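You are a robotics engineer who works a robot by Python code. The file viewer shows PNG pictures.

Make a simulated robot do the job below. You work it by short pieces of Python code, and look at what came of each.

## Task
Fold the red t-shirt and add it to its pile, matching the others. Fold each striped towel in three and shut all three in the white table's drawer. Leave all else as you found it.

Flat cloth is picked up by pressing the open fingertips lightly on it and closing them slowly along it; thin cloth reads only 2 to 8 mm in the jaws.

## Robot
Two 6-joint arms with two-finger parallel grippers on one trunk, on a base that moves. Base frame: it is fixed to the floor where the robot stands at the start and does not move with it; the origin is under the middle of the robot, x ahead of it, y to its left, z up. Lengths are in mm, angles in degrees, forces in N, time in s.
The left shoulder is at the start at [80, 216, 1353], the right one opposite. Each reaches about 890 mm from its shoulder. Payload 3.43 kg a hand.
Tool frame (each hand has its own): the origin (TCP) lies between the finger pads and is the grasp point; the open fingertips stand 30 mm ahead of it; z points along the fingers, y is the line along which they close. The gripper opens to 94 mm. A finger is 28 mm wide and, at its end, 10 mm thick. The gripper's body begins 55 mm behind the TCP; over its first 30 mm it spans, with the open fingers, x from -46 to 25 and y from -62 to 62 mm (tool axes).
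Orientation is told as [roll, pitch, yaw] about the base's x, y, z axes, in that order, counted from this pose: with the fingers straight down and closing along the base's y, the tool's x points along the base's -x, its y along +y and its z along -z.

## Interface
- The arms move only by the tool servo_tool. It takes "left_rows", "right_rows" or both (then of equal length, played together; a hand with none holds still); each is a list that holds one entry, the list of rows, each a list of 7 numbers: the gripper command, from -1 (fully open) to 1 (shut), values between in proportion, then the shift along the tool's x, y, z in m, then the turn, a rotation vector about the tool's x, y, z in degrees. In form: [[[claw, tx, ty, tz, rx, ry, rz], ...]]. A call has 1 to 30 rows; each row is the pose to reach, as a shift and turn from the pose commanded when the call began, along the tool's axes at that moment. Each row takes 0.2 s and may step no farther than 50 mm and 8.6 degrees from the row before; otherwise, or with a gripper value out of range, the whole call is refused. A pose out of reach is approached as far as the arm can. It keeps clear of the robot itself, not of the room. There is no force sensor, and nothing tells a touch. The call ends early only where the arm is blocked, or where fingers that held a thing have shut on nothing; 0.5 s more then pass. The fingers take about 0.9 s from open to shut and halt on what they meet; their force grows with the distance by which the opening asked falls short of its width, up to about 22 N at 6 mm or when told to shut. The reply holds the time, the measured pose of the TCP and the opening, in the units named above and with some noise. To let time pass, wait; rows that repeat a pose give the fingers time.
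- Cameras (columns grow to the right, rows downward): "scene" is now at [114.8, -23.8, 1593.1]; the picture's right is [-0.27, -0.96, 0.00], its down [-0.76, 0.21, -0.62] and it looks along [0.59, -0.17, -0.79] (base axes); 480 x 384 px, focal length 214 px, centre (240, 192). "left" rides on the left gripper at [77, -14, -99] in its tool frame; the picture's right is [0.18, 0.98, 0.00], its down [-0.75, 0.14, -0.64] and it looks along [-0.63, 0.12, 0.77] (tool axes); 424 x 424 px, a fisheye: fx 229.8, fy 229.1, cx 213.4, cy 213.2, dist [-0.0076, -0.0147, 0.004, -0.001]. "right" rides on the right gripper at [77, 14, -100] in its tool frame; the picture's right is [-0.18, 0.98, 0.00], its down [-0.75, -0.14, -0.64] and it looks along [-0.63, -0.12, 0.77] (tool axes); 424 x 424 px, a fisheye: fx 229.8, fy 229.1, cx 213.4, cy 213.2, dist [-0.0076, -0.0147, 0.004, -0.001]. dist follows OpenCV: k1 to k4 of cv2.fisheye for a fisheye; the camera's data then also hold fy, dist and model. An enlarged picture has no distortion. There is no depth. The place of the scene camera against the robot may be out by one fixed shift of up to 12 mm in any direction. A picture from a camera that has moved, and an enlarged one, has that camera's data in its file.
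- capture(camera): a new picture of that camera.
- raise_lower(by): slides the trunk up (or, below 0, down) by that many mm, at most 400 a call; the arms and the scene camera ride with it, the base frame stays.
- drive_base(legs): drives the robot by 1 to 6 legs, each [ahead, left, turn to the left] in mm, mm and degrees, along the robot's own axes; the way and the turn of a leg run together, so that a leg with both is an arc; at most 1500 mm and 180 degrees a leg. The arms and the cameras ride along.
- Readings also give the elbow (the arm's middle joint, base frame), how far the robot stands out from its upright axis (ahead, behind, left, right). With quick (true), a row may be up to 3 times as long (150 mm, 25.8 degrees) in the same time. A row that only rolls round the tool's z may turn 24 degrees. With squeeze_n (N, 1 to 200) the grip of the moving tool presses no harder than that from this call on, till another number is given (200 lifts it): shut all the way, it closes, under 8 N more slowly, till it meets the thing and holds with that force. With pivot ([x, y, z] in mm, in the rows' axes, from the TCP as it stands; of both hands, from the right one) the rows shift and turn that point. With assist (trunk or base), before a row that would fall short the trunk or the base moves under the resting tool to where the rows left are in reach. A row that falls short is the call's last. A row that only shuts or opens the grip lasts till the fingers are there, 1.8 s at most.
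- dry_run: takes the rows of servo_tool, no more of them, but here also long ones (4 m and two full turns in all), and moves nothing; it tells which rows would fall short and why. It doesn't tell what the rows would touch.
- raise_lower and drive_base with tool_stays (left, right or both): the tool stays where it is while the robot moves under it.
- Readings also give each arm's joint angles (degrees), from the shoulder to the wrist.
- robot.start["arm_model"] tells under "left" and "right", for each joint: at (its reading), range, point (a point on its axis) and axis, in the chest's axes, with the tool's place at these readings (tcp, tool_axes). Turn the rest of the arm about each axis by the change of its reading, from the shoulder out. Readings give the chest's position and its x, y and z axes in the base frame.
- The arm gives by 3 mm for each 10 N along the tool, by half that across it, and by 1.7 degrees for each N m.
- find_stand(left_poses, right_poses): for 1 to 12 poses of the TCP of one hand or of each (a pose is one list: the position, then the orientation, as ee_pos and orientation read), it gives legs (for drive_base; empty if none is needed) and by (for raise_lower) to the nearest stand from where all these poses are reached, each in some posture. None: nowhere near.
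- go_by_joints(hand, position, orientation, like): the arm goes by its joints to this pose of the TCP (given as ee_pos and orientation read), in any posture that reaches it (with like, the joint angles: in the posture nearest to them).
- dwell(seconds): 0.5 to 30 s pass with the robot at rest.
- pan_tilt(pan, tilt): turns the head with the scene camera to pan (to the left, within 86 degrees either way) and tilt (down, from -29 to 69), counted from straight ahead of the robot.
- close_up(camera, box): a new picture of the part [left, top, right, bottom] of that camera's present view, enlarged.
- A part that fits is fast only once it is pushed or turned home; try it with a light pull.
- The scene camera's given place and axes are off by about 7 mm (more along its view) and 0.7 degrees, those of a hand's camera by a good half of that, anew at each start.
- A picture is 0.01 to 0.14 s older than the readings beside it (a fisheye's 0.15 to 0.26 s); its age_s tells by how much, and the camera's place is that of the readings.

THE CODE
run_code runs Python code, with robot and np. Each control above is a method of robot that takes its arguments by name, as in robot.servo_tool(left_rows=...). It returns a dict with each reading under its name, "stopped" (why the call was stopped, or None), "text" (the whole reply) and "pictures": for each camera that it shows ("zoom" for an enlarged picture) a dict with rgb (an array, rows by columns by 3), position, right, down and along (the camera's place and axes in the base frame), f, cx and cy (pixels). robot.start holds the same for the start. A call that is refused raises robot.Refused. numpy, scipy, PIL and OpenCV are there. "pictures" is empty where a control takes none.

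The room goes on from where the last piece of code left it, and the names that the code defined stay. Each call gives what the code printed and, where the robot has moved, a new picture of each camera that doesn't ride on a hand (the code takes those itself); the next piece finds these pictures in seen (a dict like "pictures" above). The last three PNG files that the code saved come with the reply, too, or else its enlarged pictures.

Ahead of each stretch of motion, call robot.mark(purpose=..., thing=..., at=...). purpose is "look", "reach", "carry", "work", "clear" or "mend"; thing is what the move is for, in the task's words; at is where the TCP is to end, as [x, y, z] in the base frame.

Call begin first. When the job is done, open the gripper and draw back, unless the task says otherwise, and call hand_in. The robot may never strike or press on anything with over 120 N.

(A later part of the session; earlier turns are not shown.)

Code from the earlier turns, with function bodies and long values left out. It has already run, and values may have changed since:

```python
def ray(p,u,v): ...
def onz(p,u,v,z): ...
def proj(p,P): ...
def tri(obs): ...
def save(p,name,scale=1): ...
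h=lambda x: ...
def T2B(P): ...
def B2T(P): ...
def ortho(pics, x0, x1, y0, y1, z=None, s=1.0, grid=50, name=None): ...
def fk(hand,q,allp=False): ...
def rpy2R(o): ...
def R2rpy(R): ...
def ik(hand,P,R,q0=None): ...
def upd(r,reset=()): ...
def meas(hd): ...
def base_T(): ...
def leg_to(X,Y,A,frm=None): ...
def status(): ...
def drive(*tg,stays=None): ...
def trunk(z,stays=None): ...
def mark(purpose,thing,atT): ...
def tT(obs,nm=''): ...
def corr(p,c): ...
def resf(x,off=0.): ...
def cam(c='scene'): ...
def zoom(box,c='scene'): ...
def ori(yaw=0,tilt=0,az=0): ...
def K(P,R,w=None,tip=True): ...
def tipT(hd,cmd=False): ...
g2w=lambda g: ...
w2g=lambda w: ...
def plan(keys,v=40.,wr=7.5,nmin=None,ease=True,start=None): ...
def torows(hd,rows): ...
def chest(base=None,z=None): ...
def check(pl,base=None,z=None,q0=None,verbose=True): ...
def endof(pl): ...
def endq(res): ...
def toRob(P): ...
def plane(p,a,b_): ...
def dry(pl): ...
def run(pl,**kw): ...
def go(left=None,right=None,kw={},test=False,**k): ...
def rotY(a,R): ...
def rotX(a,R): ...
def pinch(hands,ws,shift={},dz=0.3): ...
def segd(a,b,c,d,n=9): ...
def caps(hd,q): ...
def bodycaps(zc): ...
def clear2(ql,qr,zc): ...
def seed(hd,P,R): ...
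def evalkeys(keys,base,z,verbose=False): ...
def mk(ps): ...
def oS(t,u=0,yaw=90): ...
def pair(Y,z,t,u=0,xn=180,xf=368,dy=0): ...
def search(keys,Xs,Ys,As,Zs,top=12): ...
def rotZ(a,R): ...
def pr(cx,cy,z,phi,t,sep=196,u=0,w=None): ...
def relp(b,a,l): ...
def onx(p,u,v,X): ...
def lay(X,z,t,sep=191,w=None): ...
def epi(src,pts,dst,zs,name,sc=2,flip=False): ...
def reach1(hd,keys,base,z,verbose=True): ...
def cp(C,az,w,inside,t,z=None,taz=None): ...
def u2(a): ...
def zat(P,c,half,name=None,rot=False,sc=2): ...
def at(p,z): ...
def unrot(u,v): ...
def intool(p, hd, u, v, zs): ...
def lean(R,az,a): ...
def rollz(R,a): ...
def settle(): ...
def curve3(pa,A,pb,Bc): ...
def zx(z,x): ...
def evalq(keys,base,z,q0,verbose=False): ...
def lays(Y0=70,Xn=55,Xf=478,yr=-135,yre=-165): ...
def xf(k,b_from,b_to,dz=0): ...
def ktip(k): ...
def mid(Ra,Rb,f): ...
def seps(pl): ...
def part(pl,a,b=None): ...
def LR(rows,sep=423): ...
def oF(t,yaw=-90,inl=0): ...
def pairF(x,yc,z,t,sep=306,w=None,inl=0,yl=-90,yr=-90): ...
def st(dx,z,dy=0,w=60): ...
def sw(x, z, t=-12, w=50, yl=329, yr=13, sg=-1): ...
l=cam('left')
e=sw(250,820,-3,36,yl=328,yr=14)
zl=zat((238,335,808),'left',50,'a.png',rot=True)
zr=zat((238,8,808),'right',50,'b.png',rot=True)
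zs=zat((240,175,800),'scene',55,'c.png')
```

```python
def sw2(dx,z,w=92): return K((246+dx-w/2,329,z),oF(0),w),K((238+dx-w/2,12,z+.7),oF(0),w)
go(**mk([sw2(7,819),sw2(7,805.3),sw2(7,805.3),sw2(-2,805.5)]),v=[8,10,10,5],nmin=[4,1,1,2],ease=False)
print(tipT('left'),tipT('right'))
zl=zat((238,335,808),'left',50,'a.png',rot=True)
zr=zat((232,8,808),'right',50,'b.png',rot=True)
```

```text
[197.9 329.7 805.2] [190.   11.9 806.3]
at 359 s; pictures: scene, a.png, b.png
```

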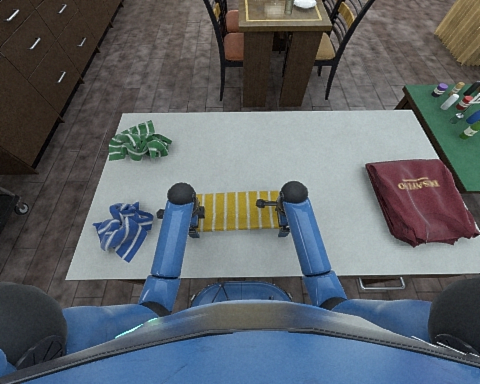

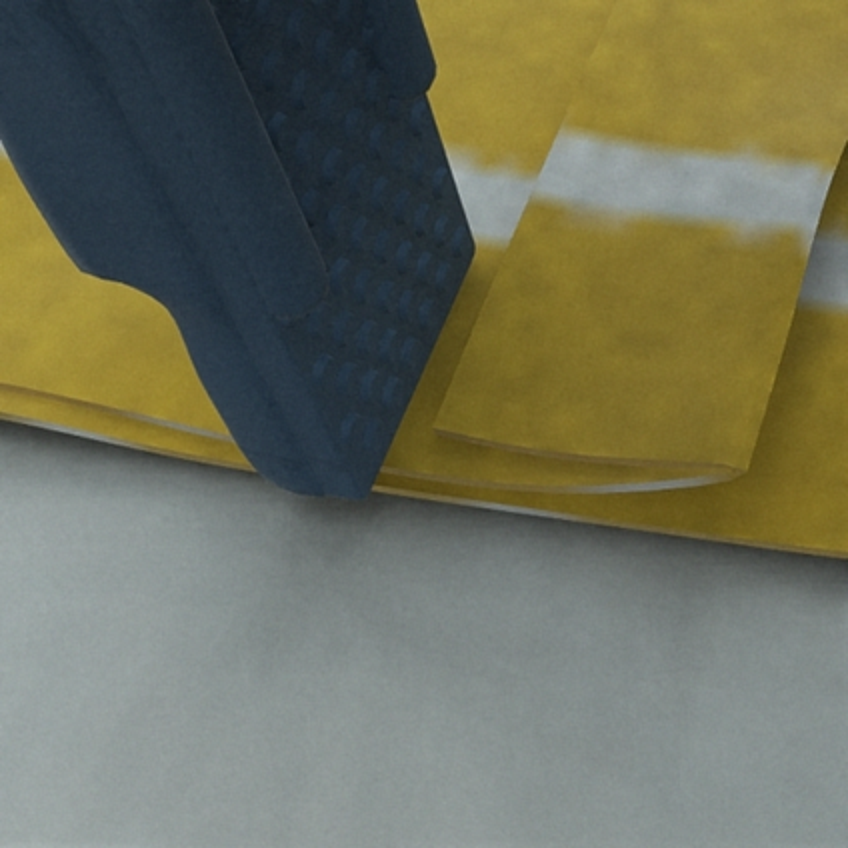

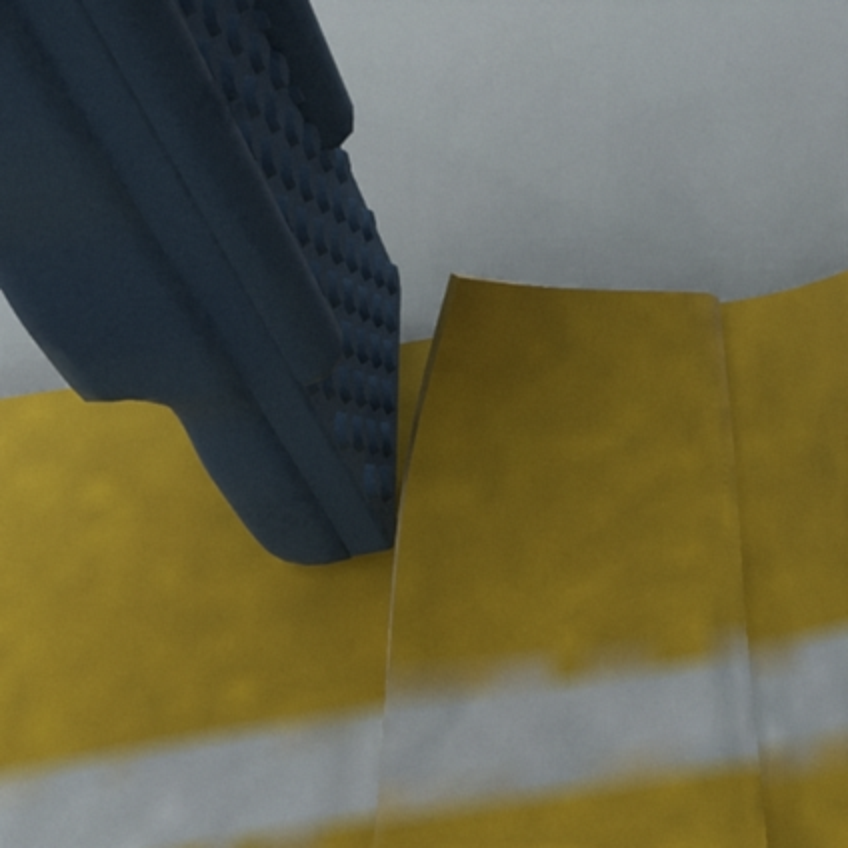

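```python
go(**mk([sw2(-8,806),sw2(-14,811),sw2(-22,816),sw2(-33,818),sw2(-46,816)]),v=5.5,ease=False)
zl=zat((205,325,808),'left',70,'a.png',rot=True)
zr=zat((200,18,808),'right',70,'b.png',rot=True)
zs=zat((240,175,800),'scene',55,'c.png')
```

```text
at 361 s; pictures: scene, a.png, b.png, c.png
```

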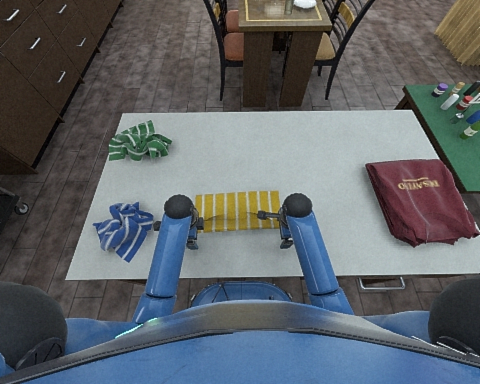

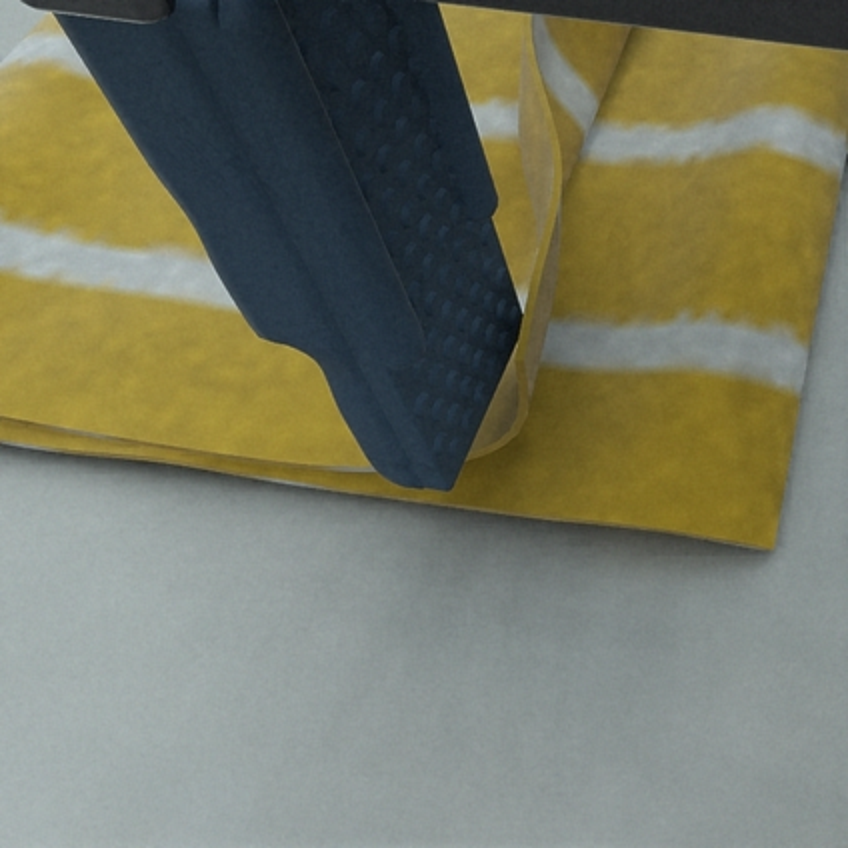

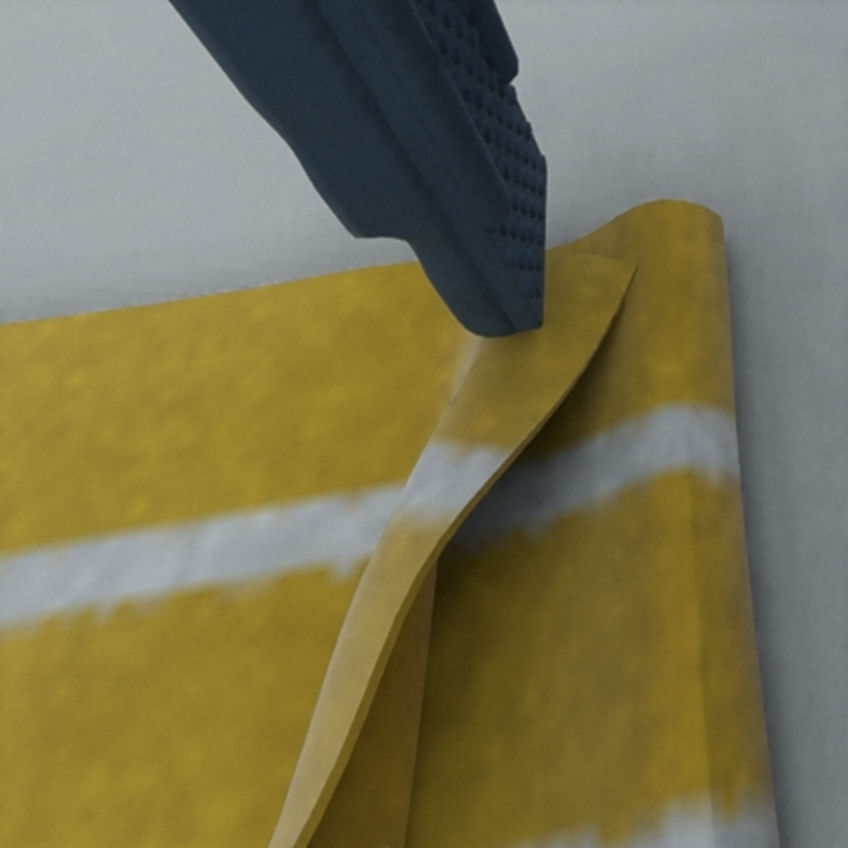

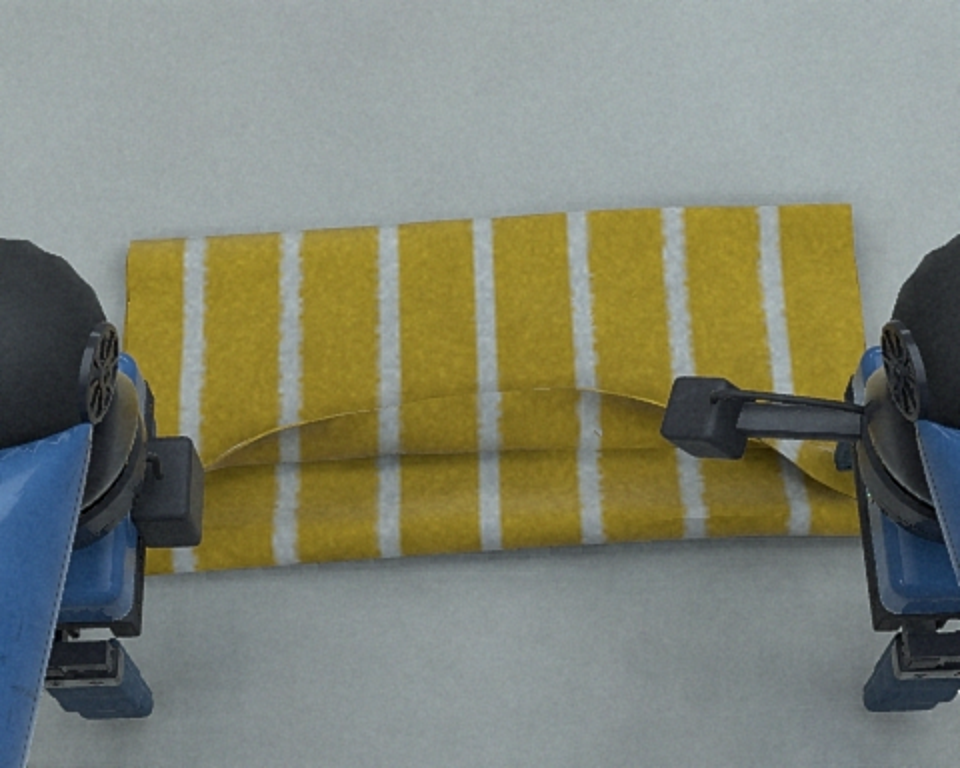

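```python
w=92
go(left=[K((193-46,322,814),oF(0),w),K((194-46,262,813),oF(0),w)],right=[K((196-46,24,813),oF(0),w),K((197-46,82,813),oF(0),w)],v=[7,13],ease=False)
zl=zat((200,280,808),'left',90,'a.png',rot=True)
zr=zat((200,60,808),'right',90,'b.png',rot=True)
zs=zat((240,175,800),'scene',60,'c.png')
```

```text
at 363 s; pictures: scene, a.png, b.png, c.png
```

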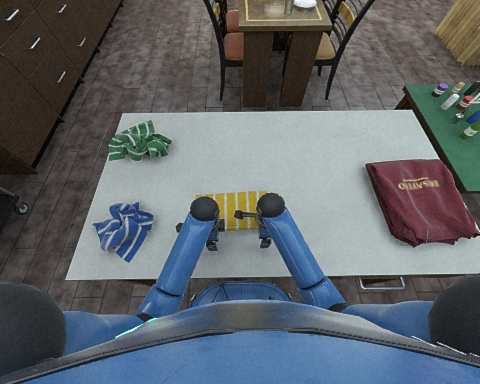

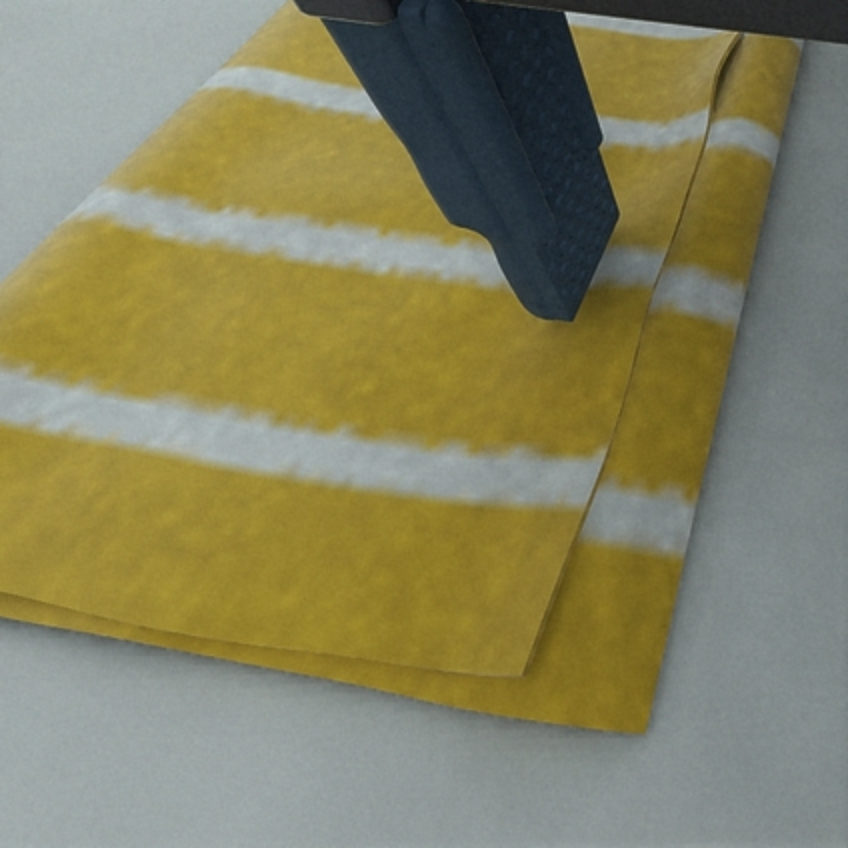

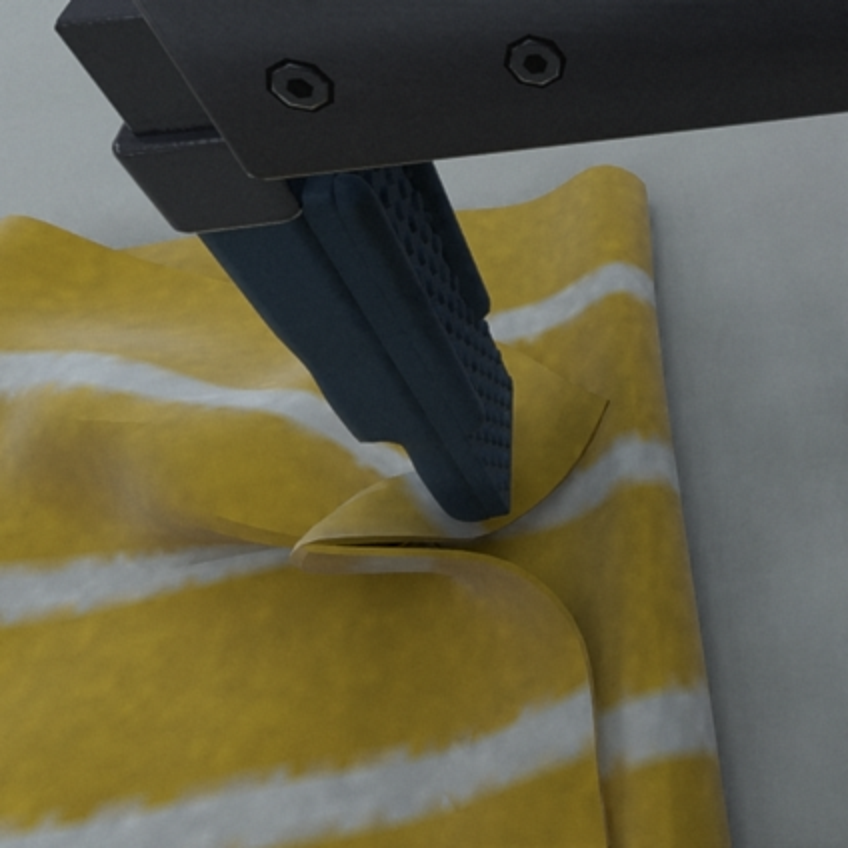

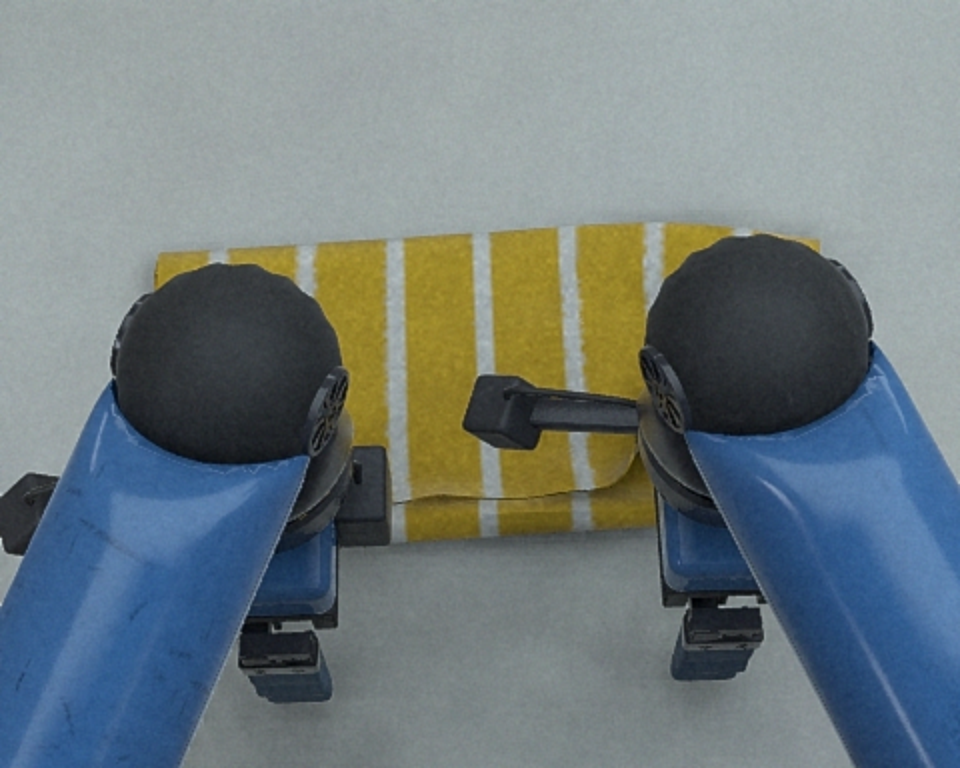

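```python
go(left=[K((148,270,835),oF(0),w),K((160,300,880),oF(5),60)],right=[K((151,45,812.5),oF(0),w),K((150,16,813),oF(0),w)],v=[14,16],ease=False)
zr=zat((200,40,808),'right',90,'b.png',rot=True)
zs=zat((240,175,800),'scene',60,'c.png')
```

```text
at 365 s; pictures: scene, b.png, c.png
```

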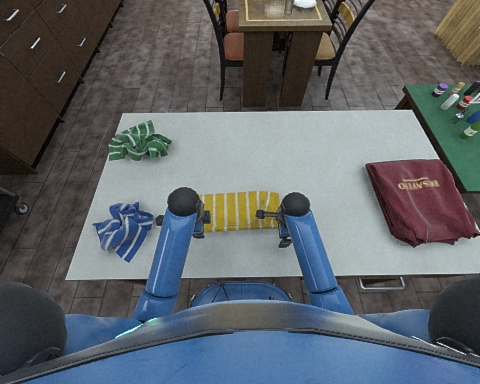

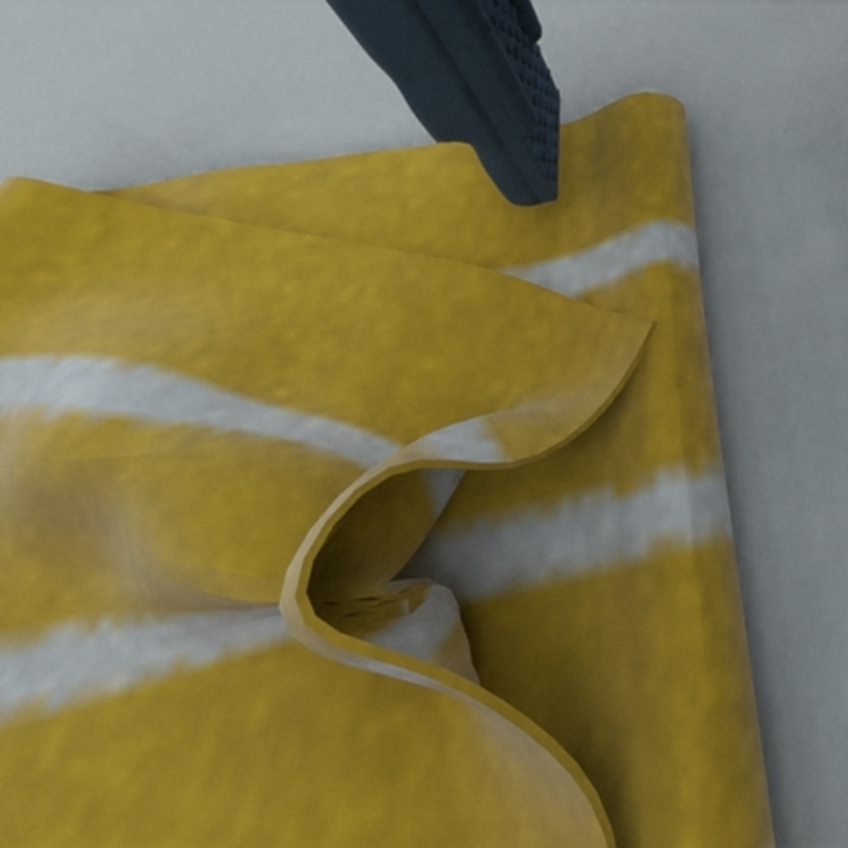

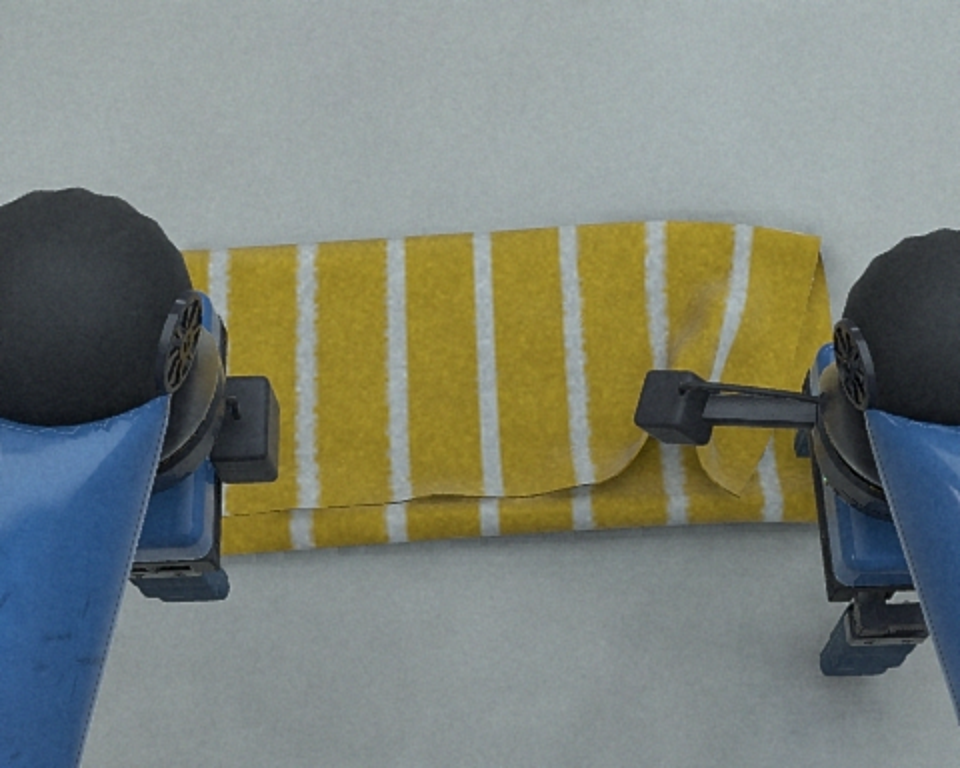

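```python
go(right=[K((152,22,840),oF(0),w),K((152,56,842),oF(0),w),K((152,57,810.3),oF(0),w),K((152,55,810),oF(0),w),K((152,14,809.5),oF(0),w),K((152,8,830),oF(0),w)],v=[22,22,14,10,12,16],nmin=[1,1,1,1,1,1],ease=False)
zr=zat((200,40,808),'right',90,'b.png',rot=True)
zs=zat((240,175,800),'scene',60,'c.png')
```

```text
at 367 s; pictures: scene, b.png, c.png
```

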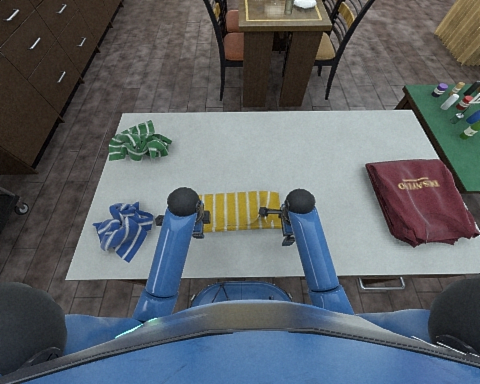

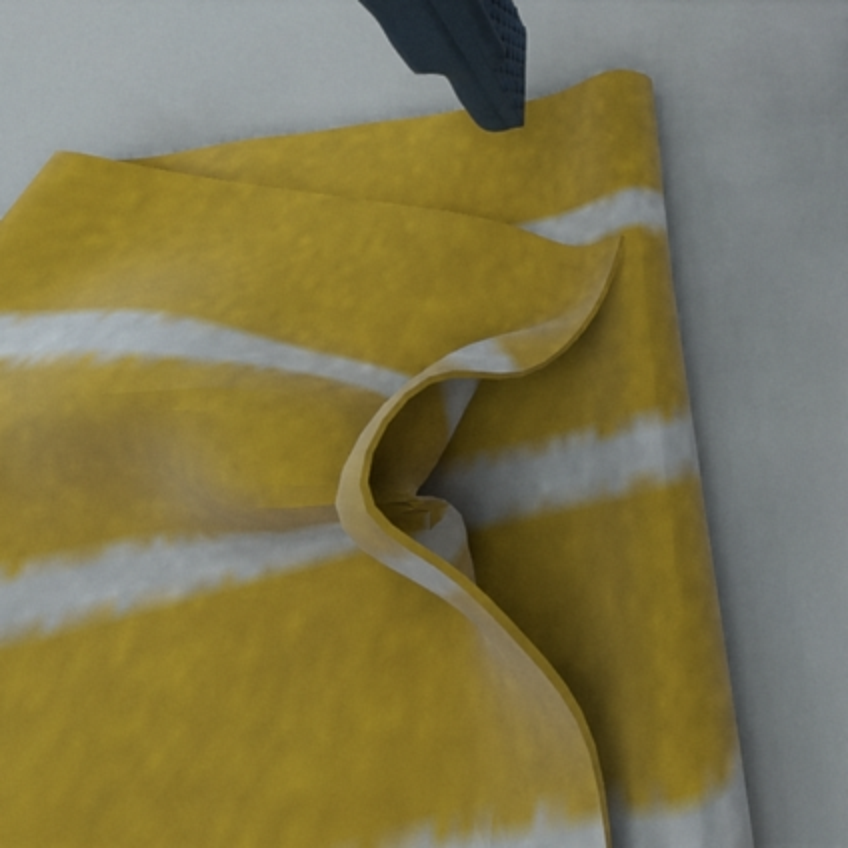

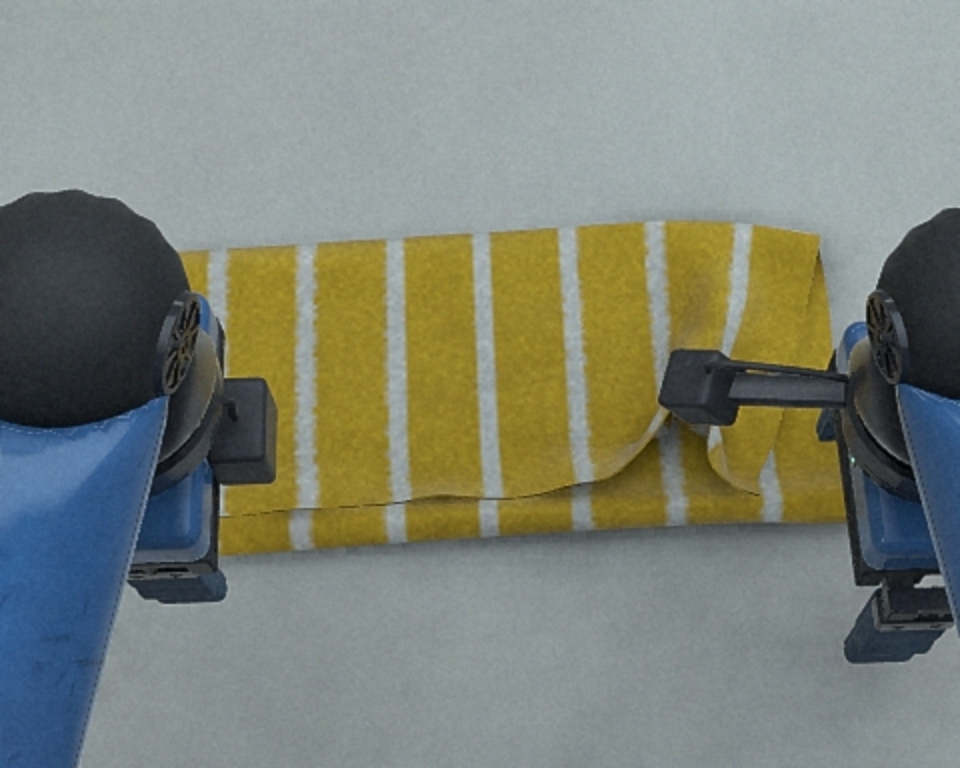

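```python
go(left=[K((205,312,840),oF(0),30),K((215,315,815),oF(0),26),K((215,315,803.3),oF(0),26)],right=[K((156,30,838),oF(0),w),K((157,47,826),oF(0),w),K((157,47,804.3),oF(0),w)],v=[30,18,10],ease=False)
print(tipT('left'),tipT('right'))
zr=zat((200,40,808),'right',90,'a.png',rot=True)
go(right=[K((157,19,804.3),oF(0),w)],v=7,ease=False)
zr=zat((200,40,808),'right',90,'b.png',rot=True)
zs=zat((240,175,800),'scene',60,'c.png')
```

```text
[215.1 315.3 804.1] [157.1  47.  804.2]
at 371 s; pictures: scene, a.png, b.png, c.png
```

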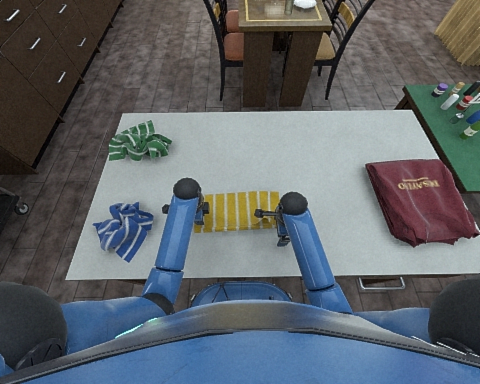

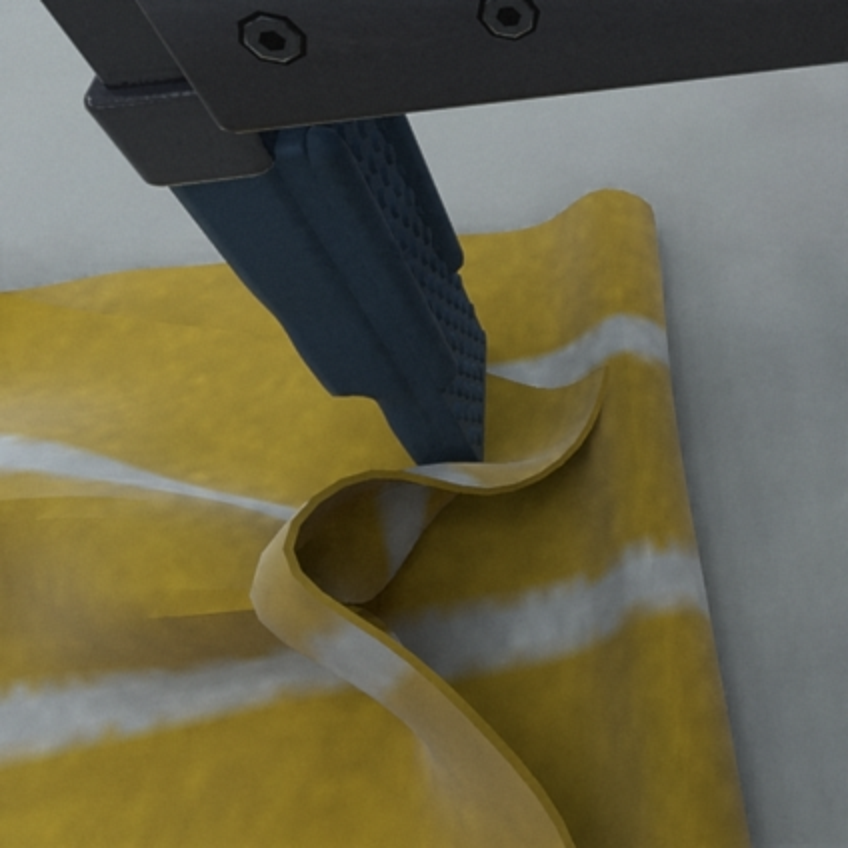

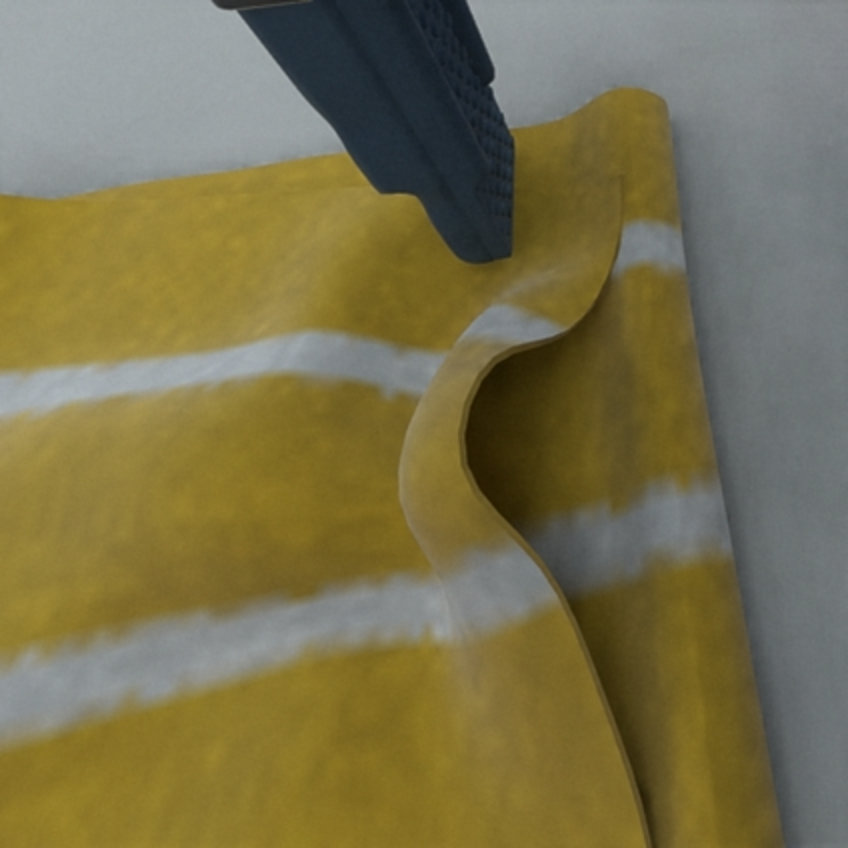

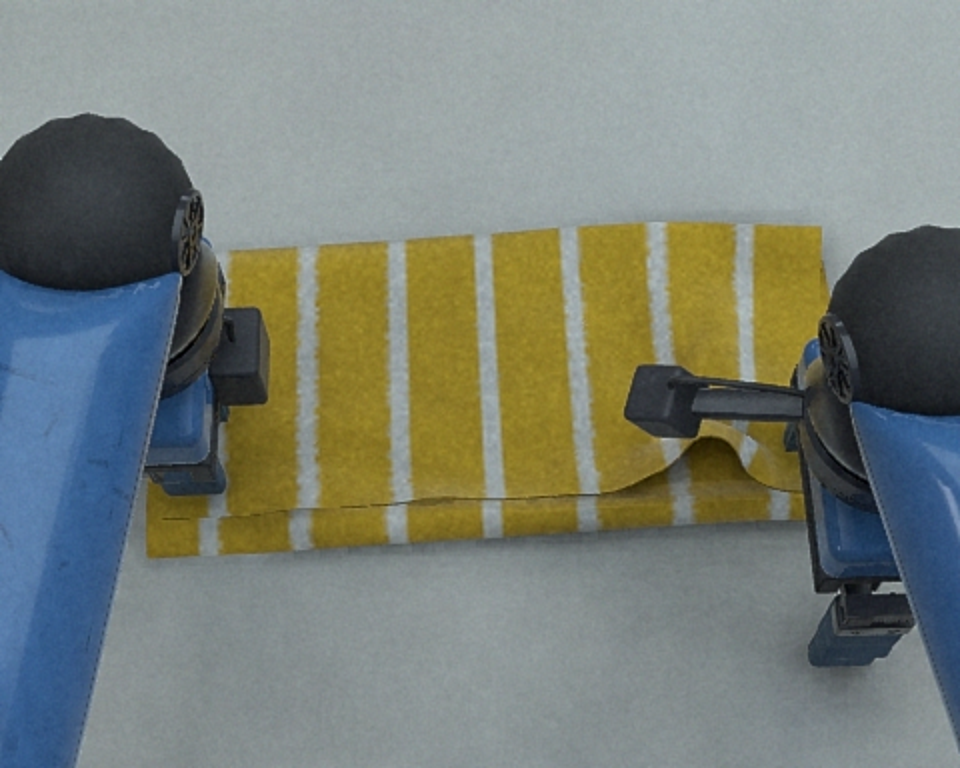

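```python
go(right=[K((156,7,804.3),oF(0),w)],v=6,ease=False)
mark('clear','yellow striped towel',(220,-40,950))
go(left=[K((215,317,830),oF(0),30),K((235,410,940),oF(20),40)],right=[K((156,6,830),oF(0),85),K((240,-60,940),oF(25),44)],v=[18,42])
p=cam()
zs=zat((240,175,800),'scene',60,'a.png')
ortho([zs],120,380,-40,380,z=808,s=2,name='b.png')
status()
```

```text
t 373.6 base [-200.1  169.8   -1.4] chest z 1371.5 stopped None
left [224.8 410.  968.5] cmd [224.7 410.  968.2] zaxis [0.34, 0.0, -0.94] open 39.2 q [   7.1   -7.     0.   132.5    2.1 -105.7  -95.2]
right [228.1 -60.7 966.9] cmd [227.3 -60.  967.2] zaxis [0.42, 0.01, -0.91] open 44.0 q [  1.5  -8.6   0.  132.4   1.4 -99.2  87.8]
at 374 s; pictures: scene, a.png, b.png
```

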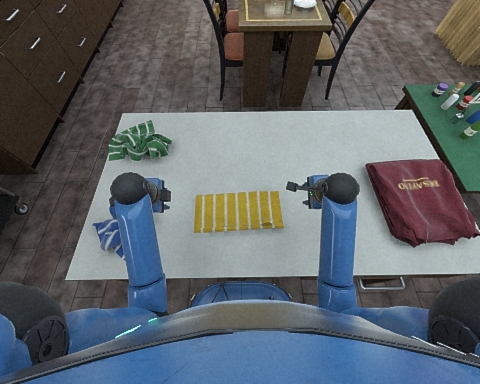

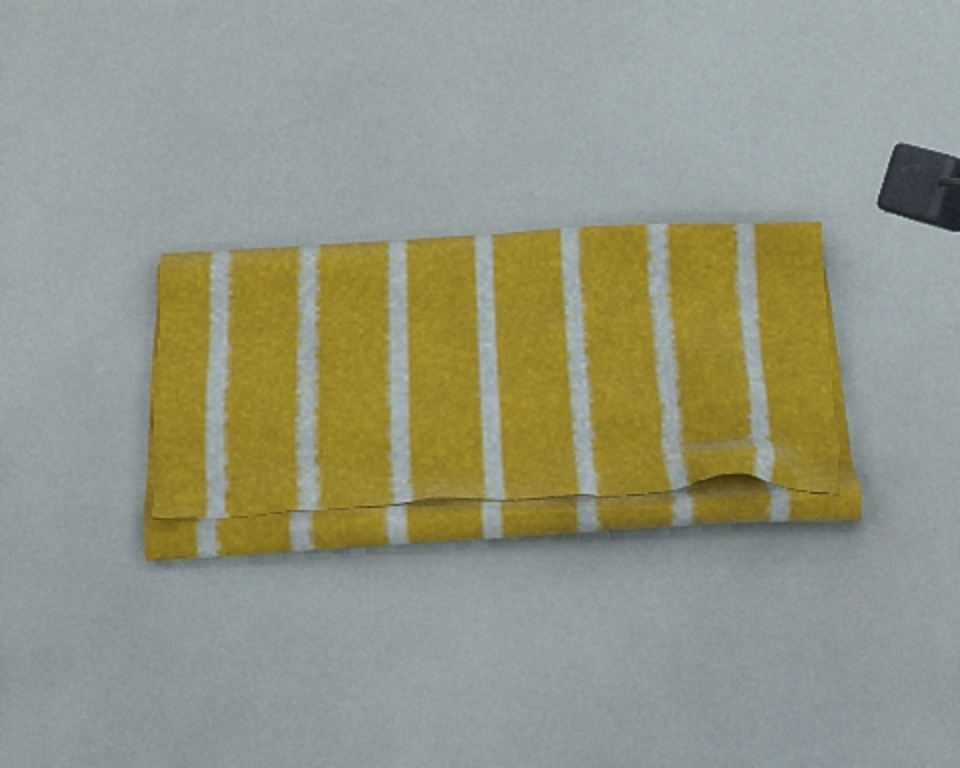

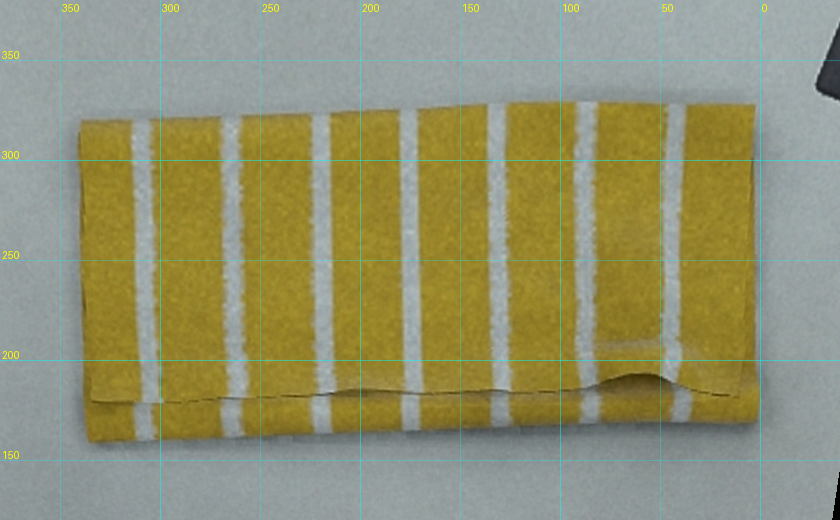

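```python
l=cam('left');r=cam('right')
save(np.rot90(l['rgb'],2),'a.png',2);save(np.rot90(r['rgb'],2),'b.png',2)
ortho([r],-1800,400,-1500,700,z=0,s=0.4,grid=200,name='c.png')
```

```text
at 374 s; pictures: a.png, b.png, c.png
```

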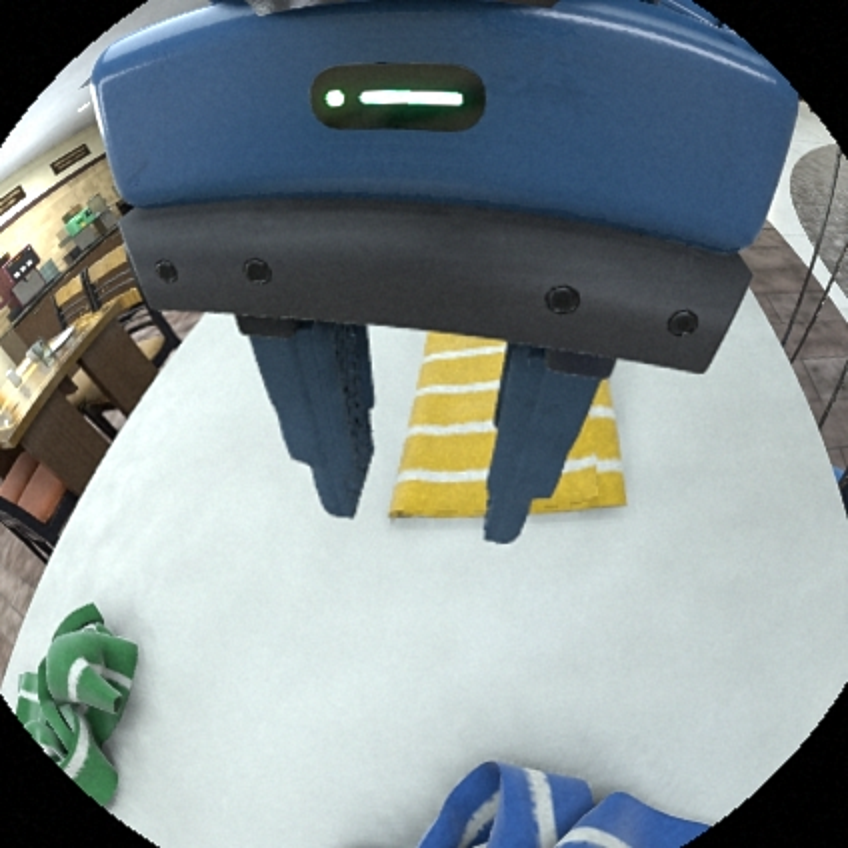

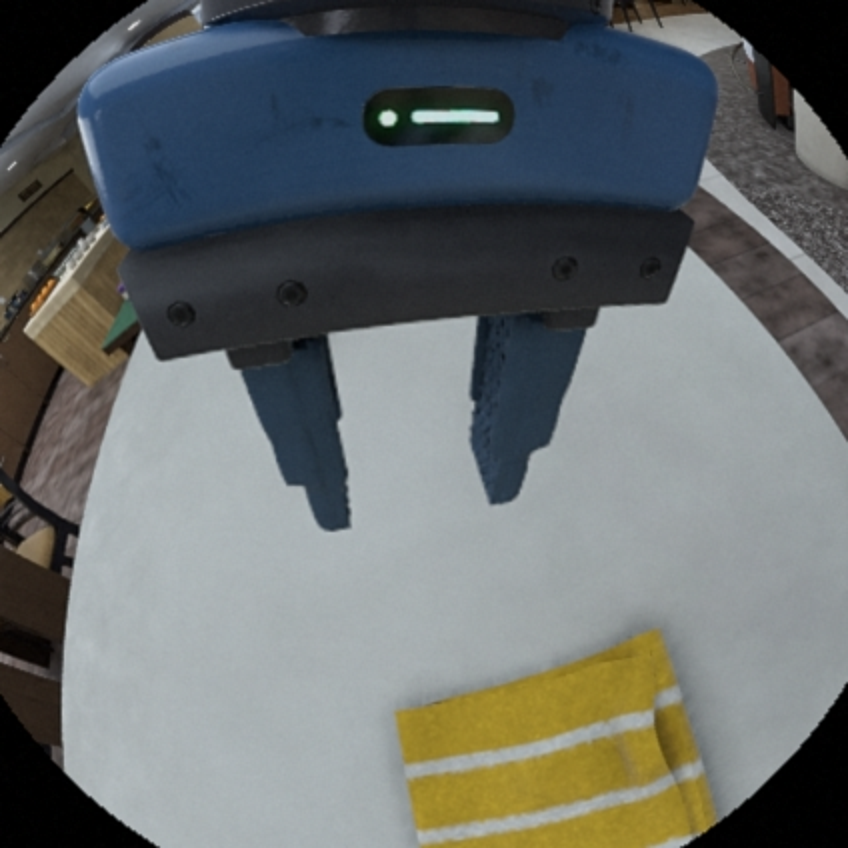

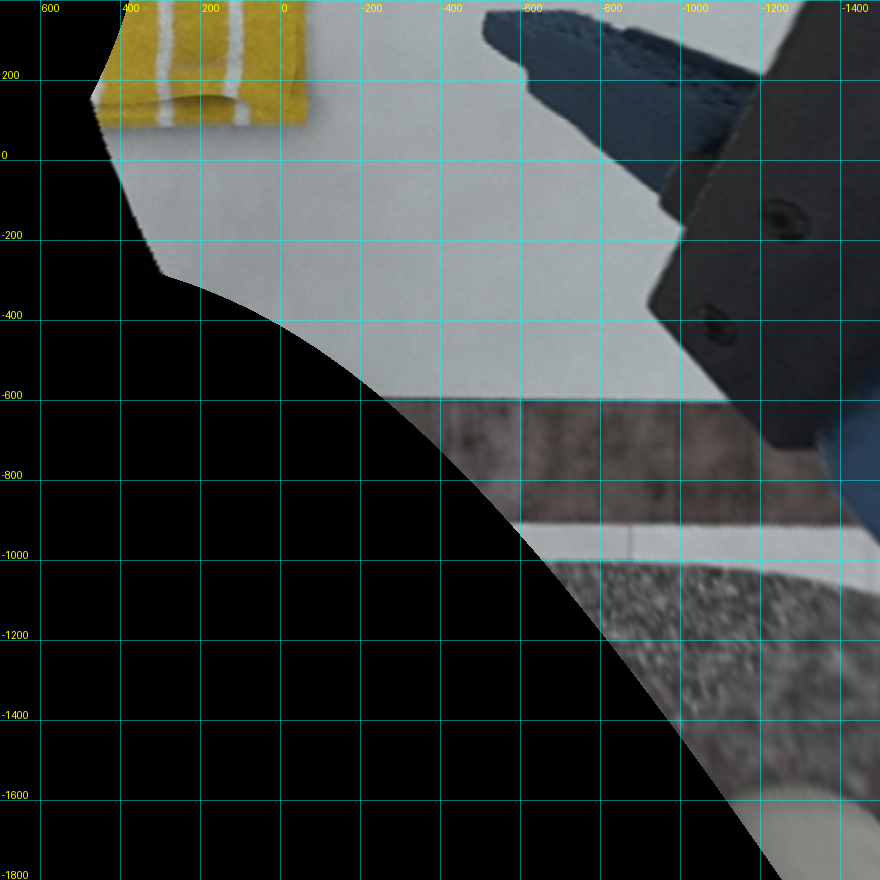

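```python
mark('reach',"white table's drawer",(-55,-372,705))
drive((-690,-172,0))
trunk(1300)
upd(robot.pan_tilt(pan=-15,tilt=55))
status()
p=cam();save(p,'a.png',2)
zh=zat((-39,-372,692),'scene',45,'b.png')
zr=zat((-39,-372,692),'right',60,'c.png')
```

```text
t 380.0 base [-678.3 -182.3    0.8] chest z 1300.2 stopped None
left [-263.6   77.   896.3] cmd [-263.2   77.1  896.8] zaxis [0.34, 0.01, -0.94] open 39.2 q [   7.1   -7.3    0.   132.5    2.1 -105.2  -95.2]
right [-242.6 -393.6  895.3] cmd [-242.2 -393.5  895.8] zaxis [0.42, 0.02, -0.91] open 44.0 q [  1.5  -9.    0.  132.5   1.3 -98.7  87.8]
at 380 s; pictures: scene, a.png, b.png, c.png
```

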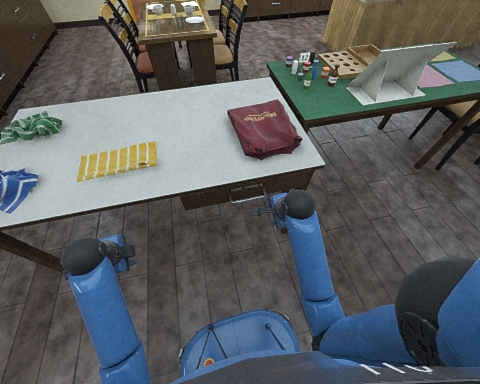

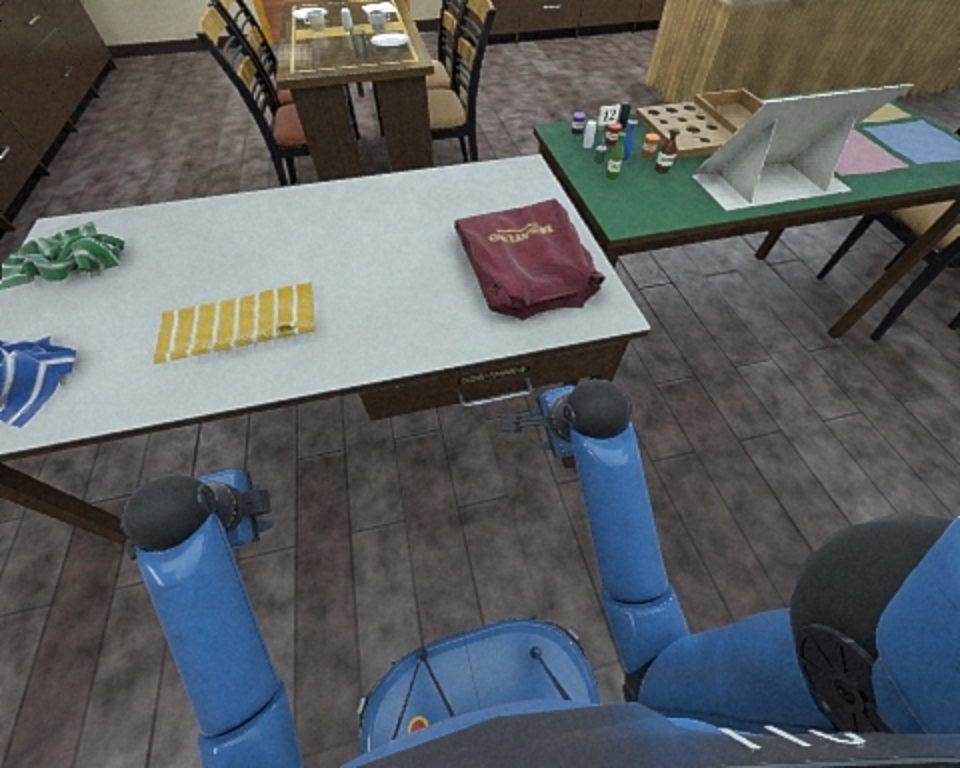

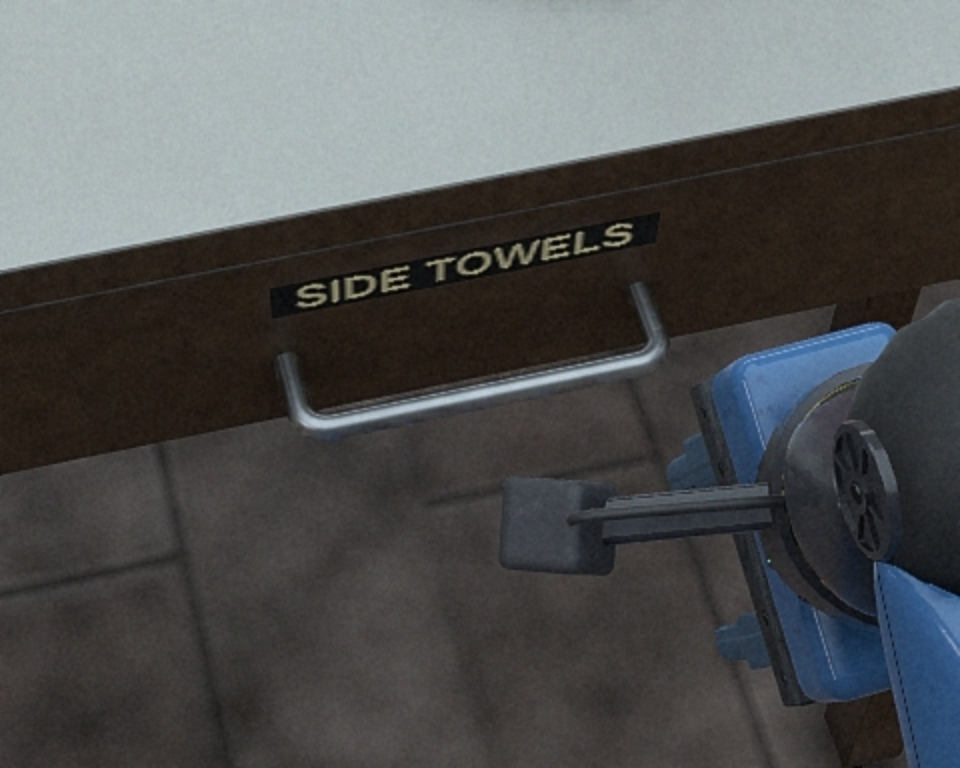

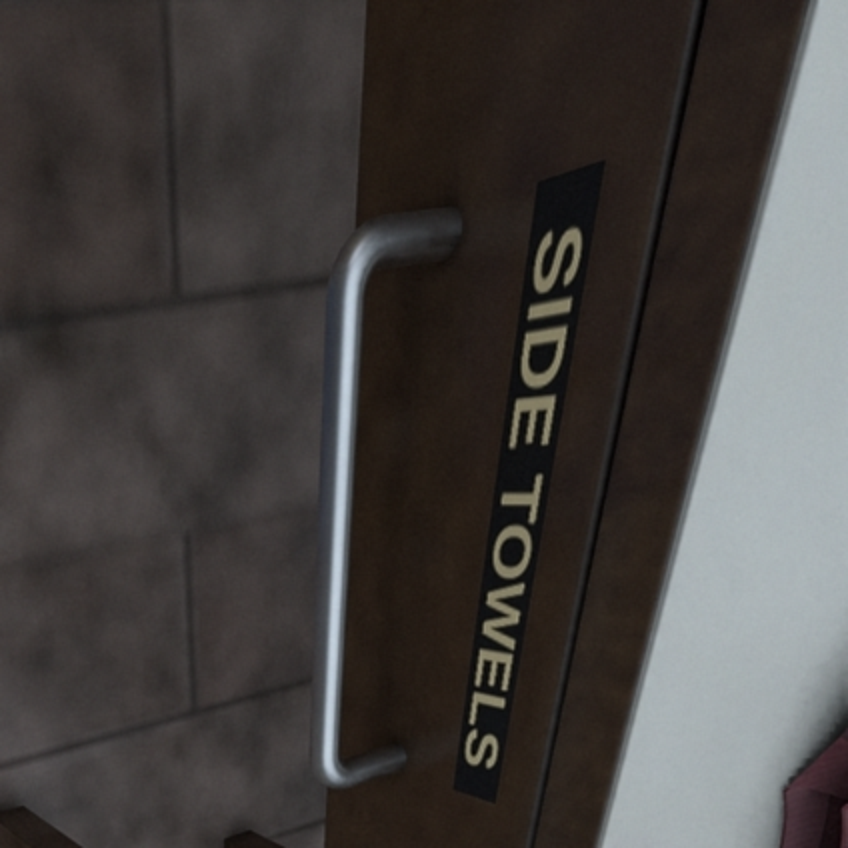

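```python
tT([(zh,270,290),(zr,605,160)],'label TL')
tT([(zh,661,212),(zr,495,803)],'label TR')
tT([(zh,286,358),(zr,455,228)],'root L')
tT([(zh,637,287),(zr,401,757)],'root R')
tT([(zh,305,422),(zr,353,255)],'bend L')
tT([(zh,655,353),(zr,329,774)],'bend R')
for z in (688,692,696): print(B2T(onz(zh,h(485),h(392),z)),B2T(onz(zr,h(334),h(560),z)))
```

```text
label TL [  -3.2 -284.7  750.4] [1.1 1.1]
label TR [  -9.8 -452.7  755.3] [0.7 0.7]
root L [  -2.9 -289.   697.8] [0.9 0.9]
root R [ -11.2 -446.1  705.3] [0.8 0.8]
bend L [ -27.  -290.7  680.5] [0. 0.]
bend R [ -48.  -442.6  706.6] [1.2 1.2]
[ -36.4 -369.3  688. ] [ -35.8 -372.9  688. ]
[ -38.9 -368.5  692. ] [ -39.  -372.1  692. ]
[ -41.4 -367.7  696. ] [ -42.1 -371.4  696. ]
at 380 s; pictures: none, as the robot has not moved
```

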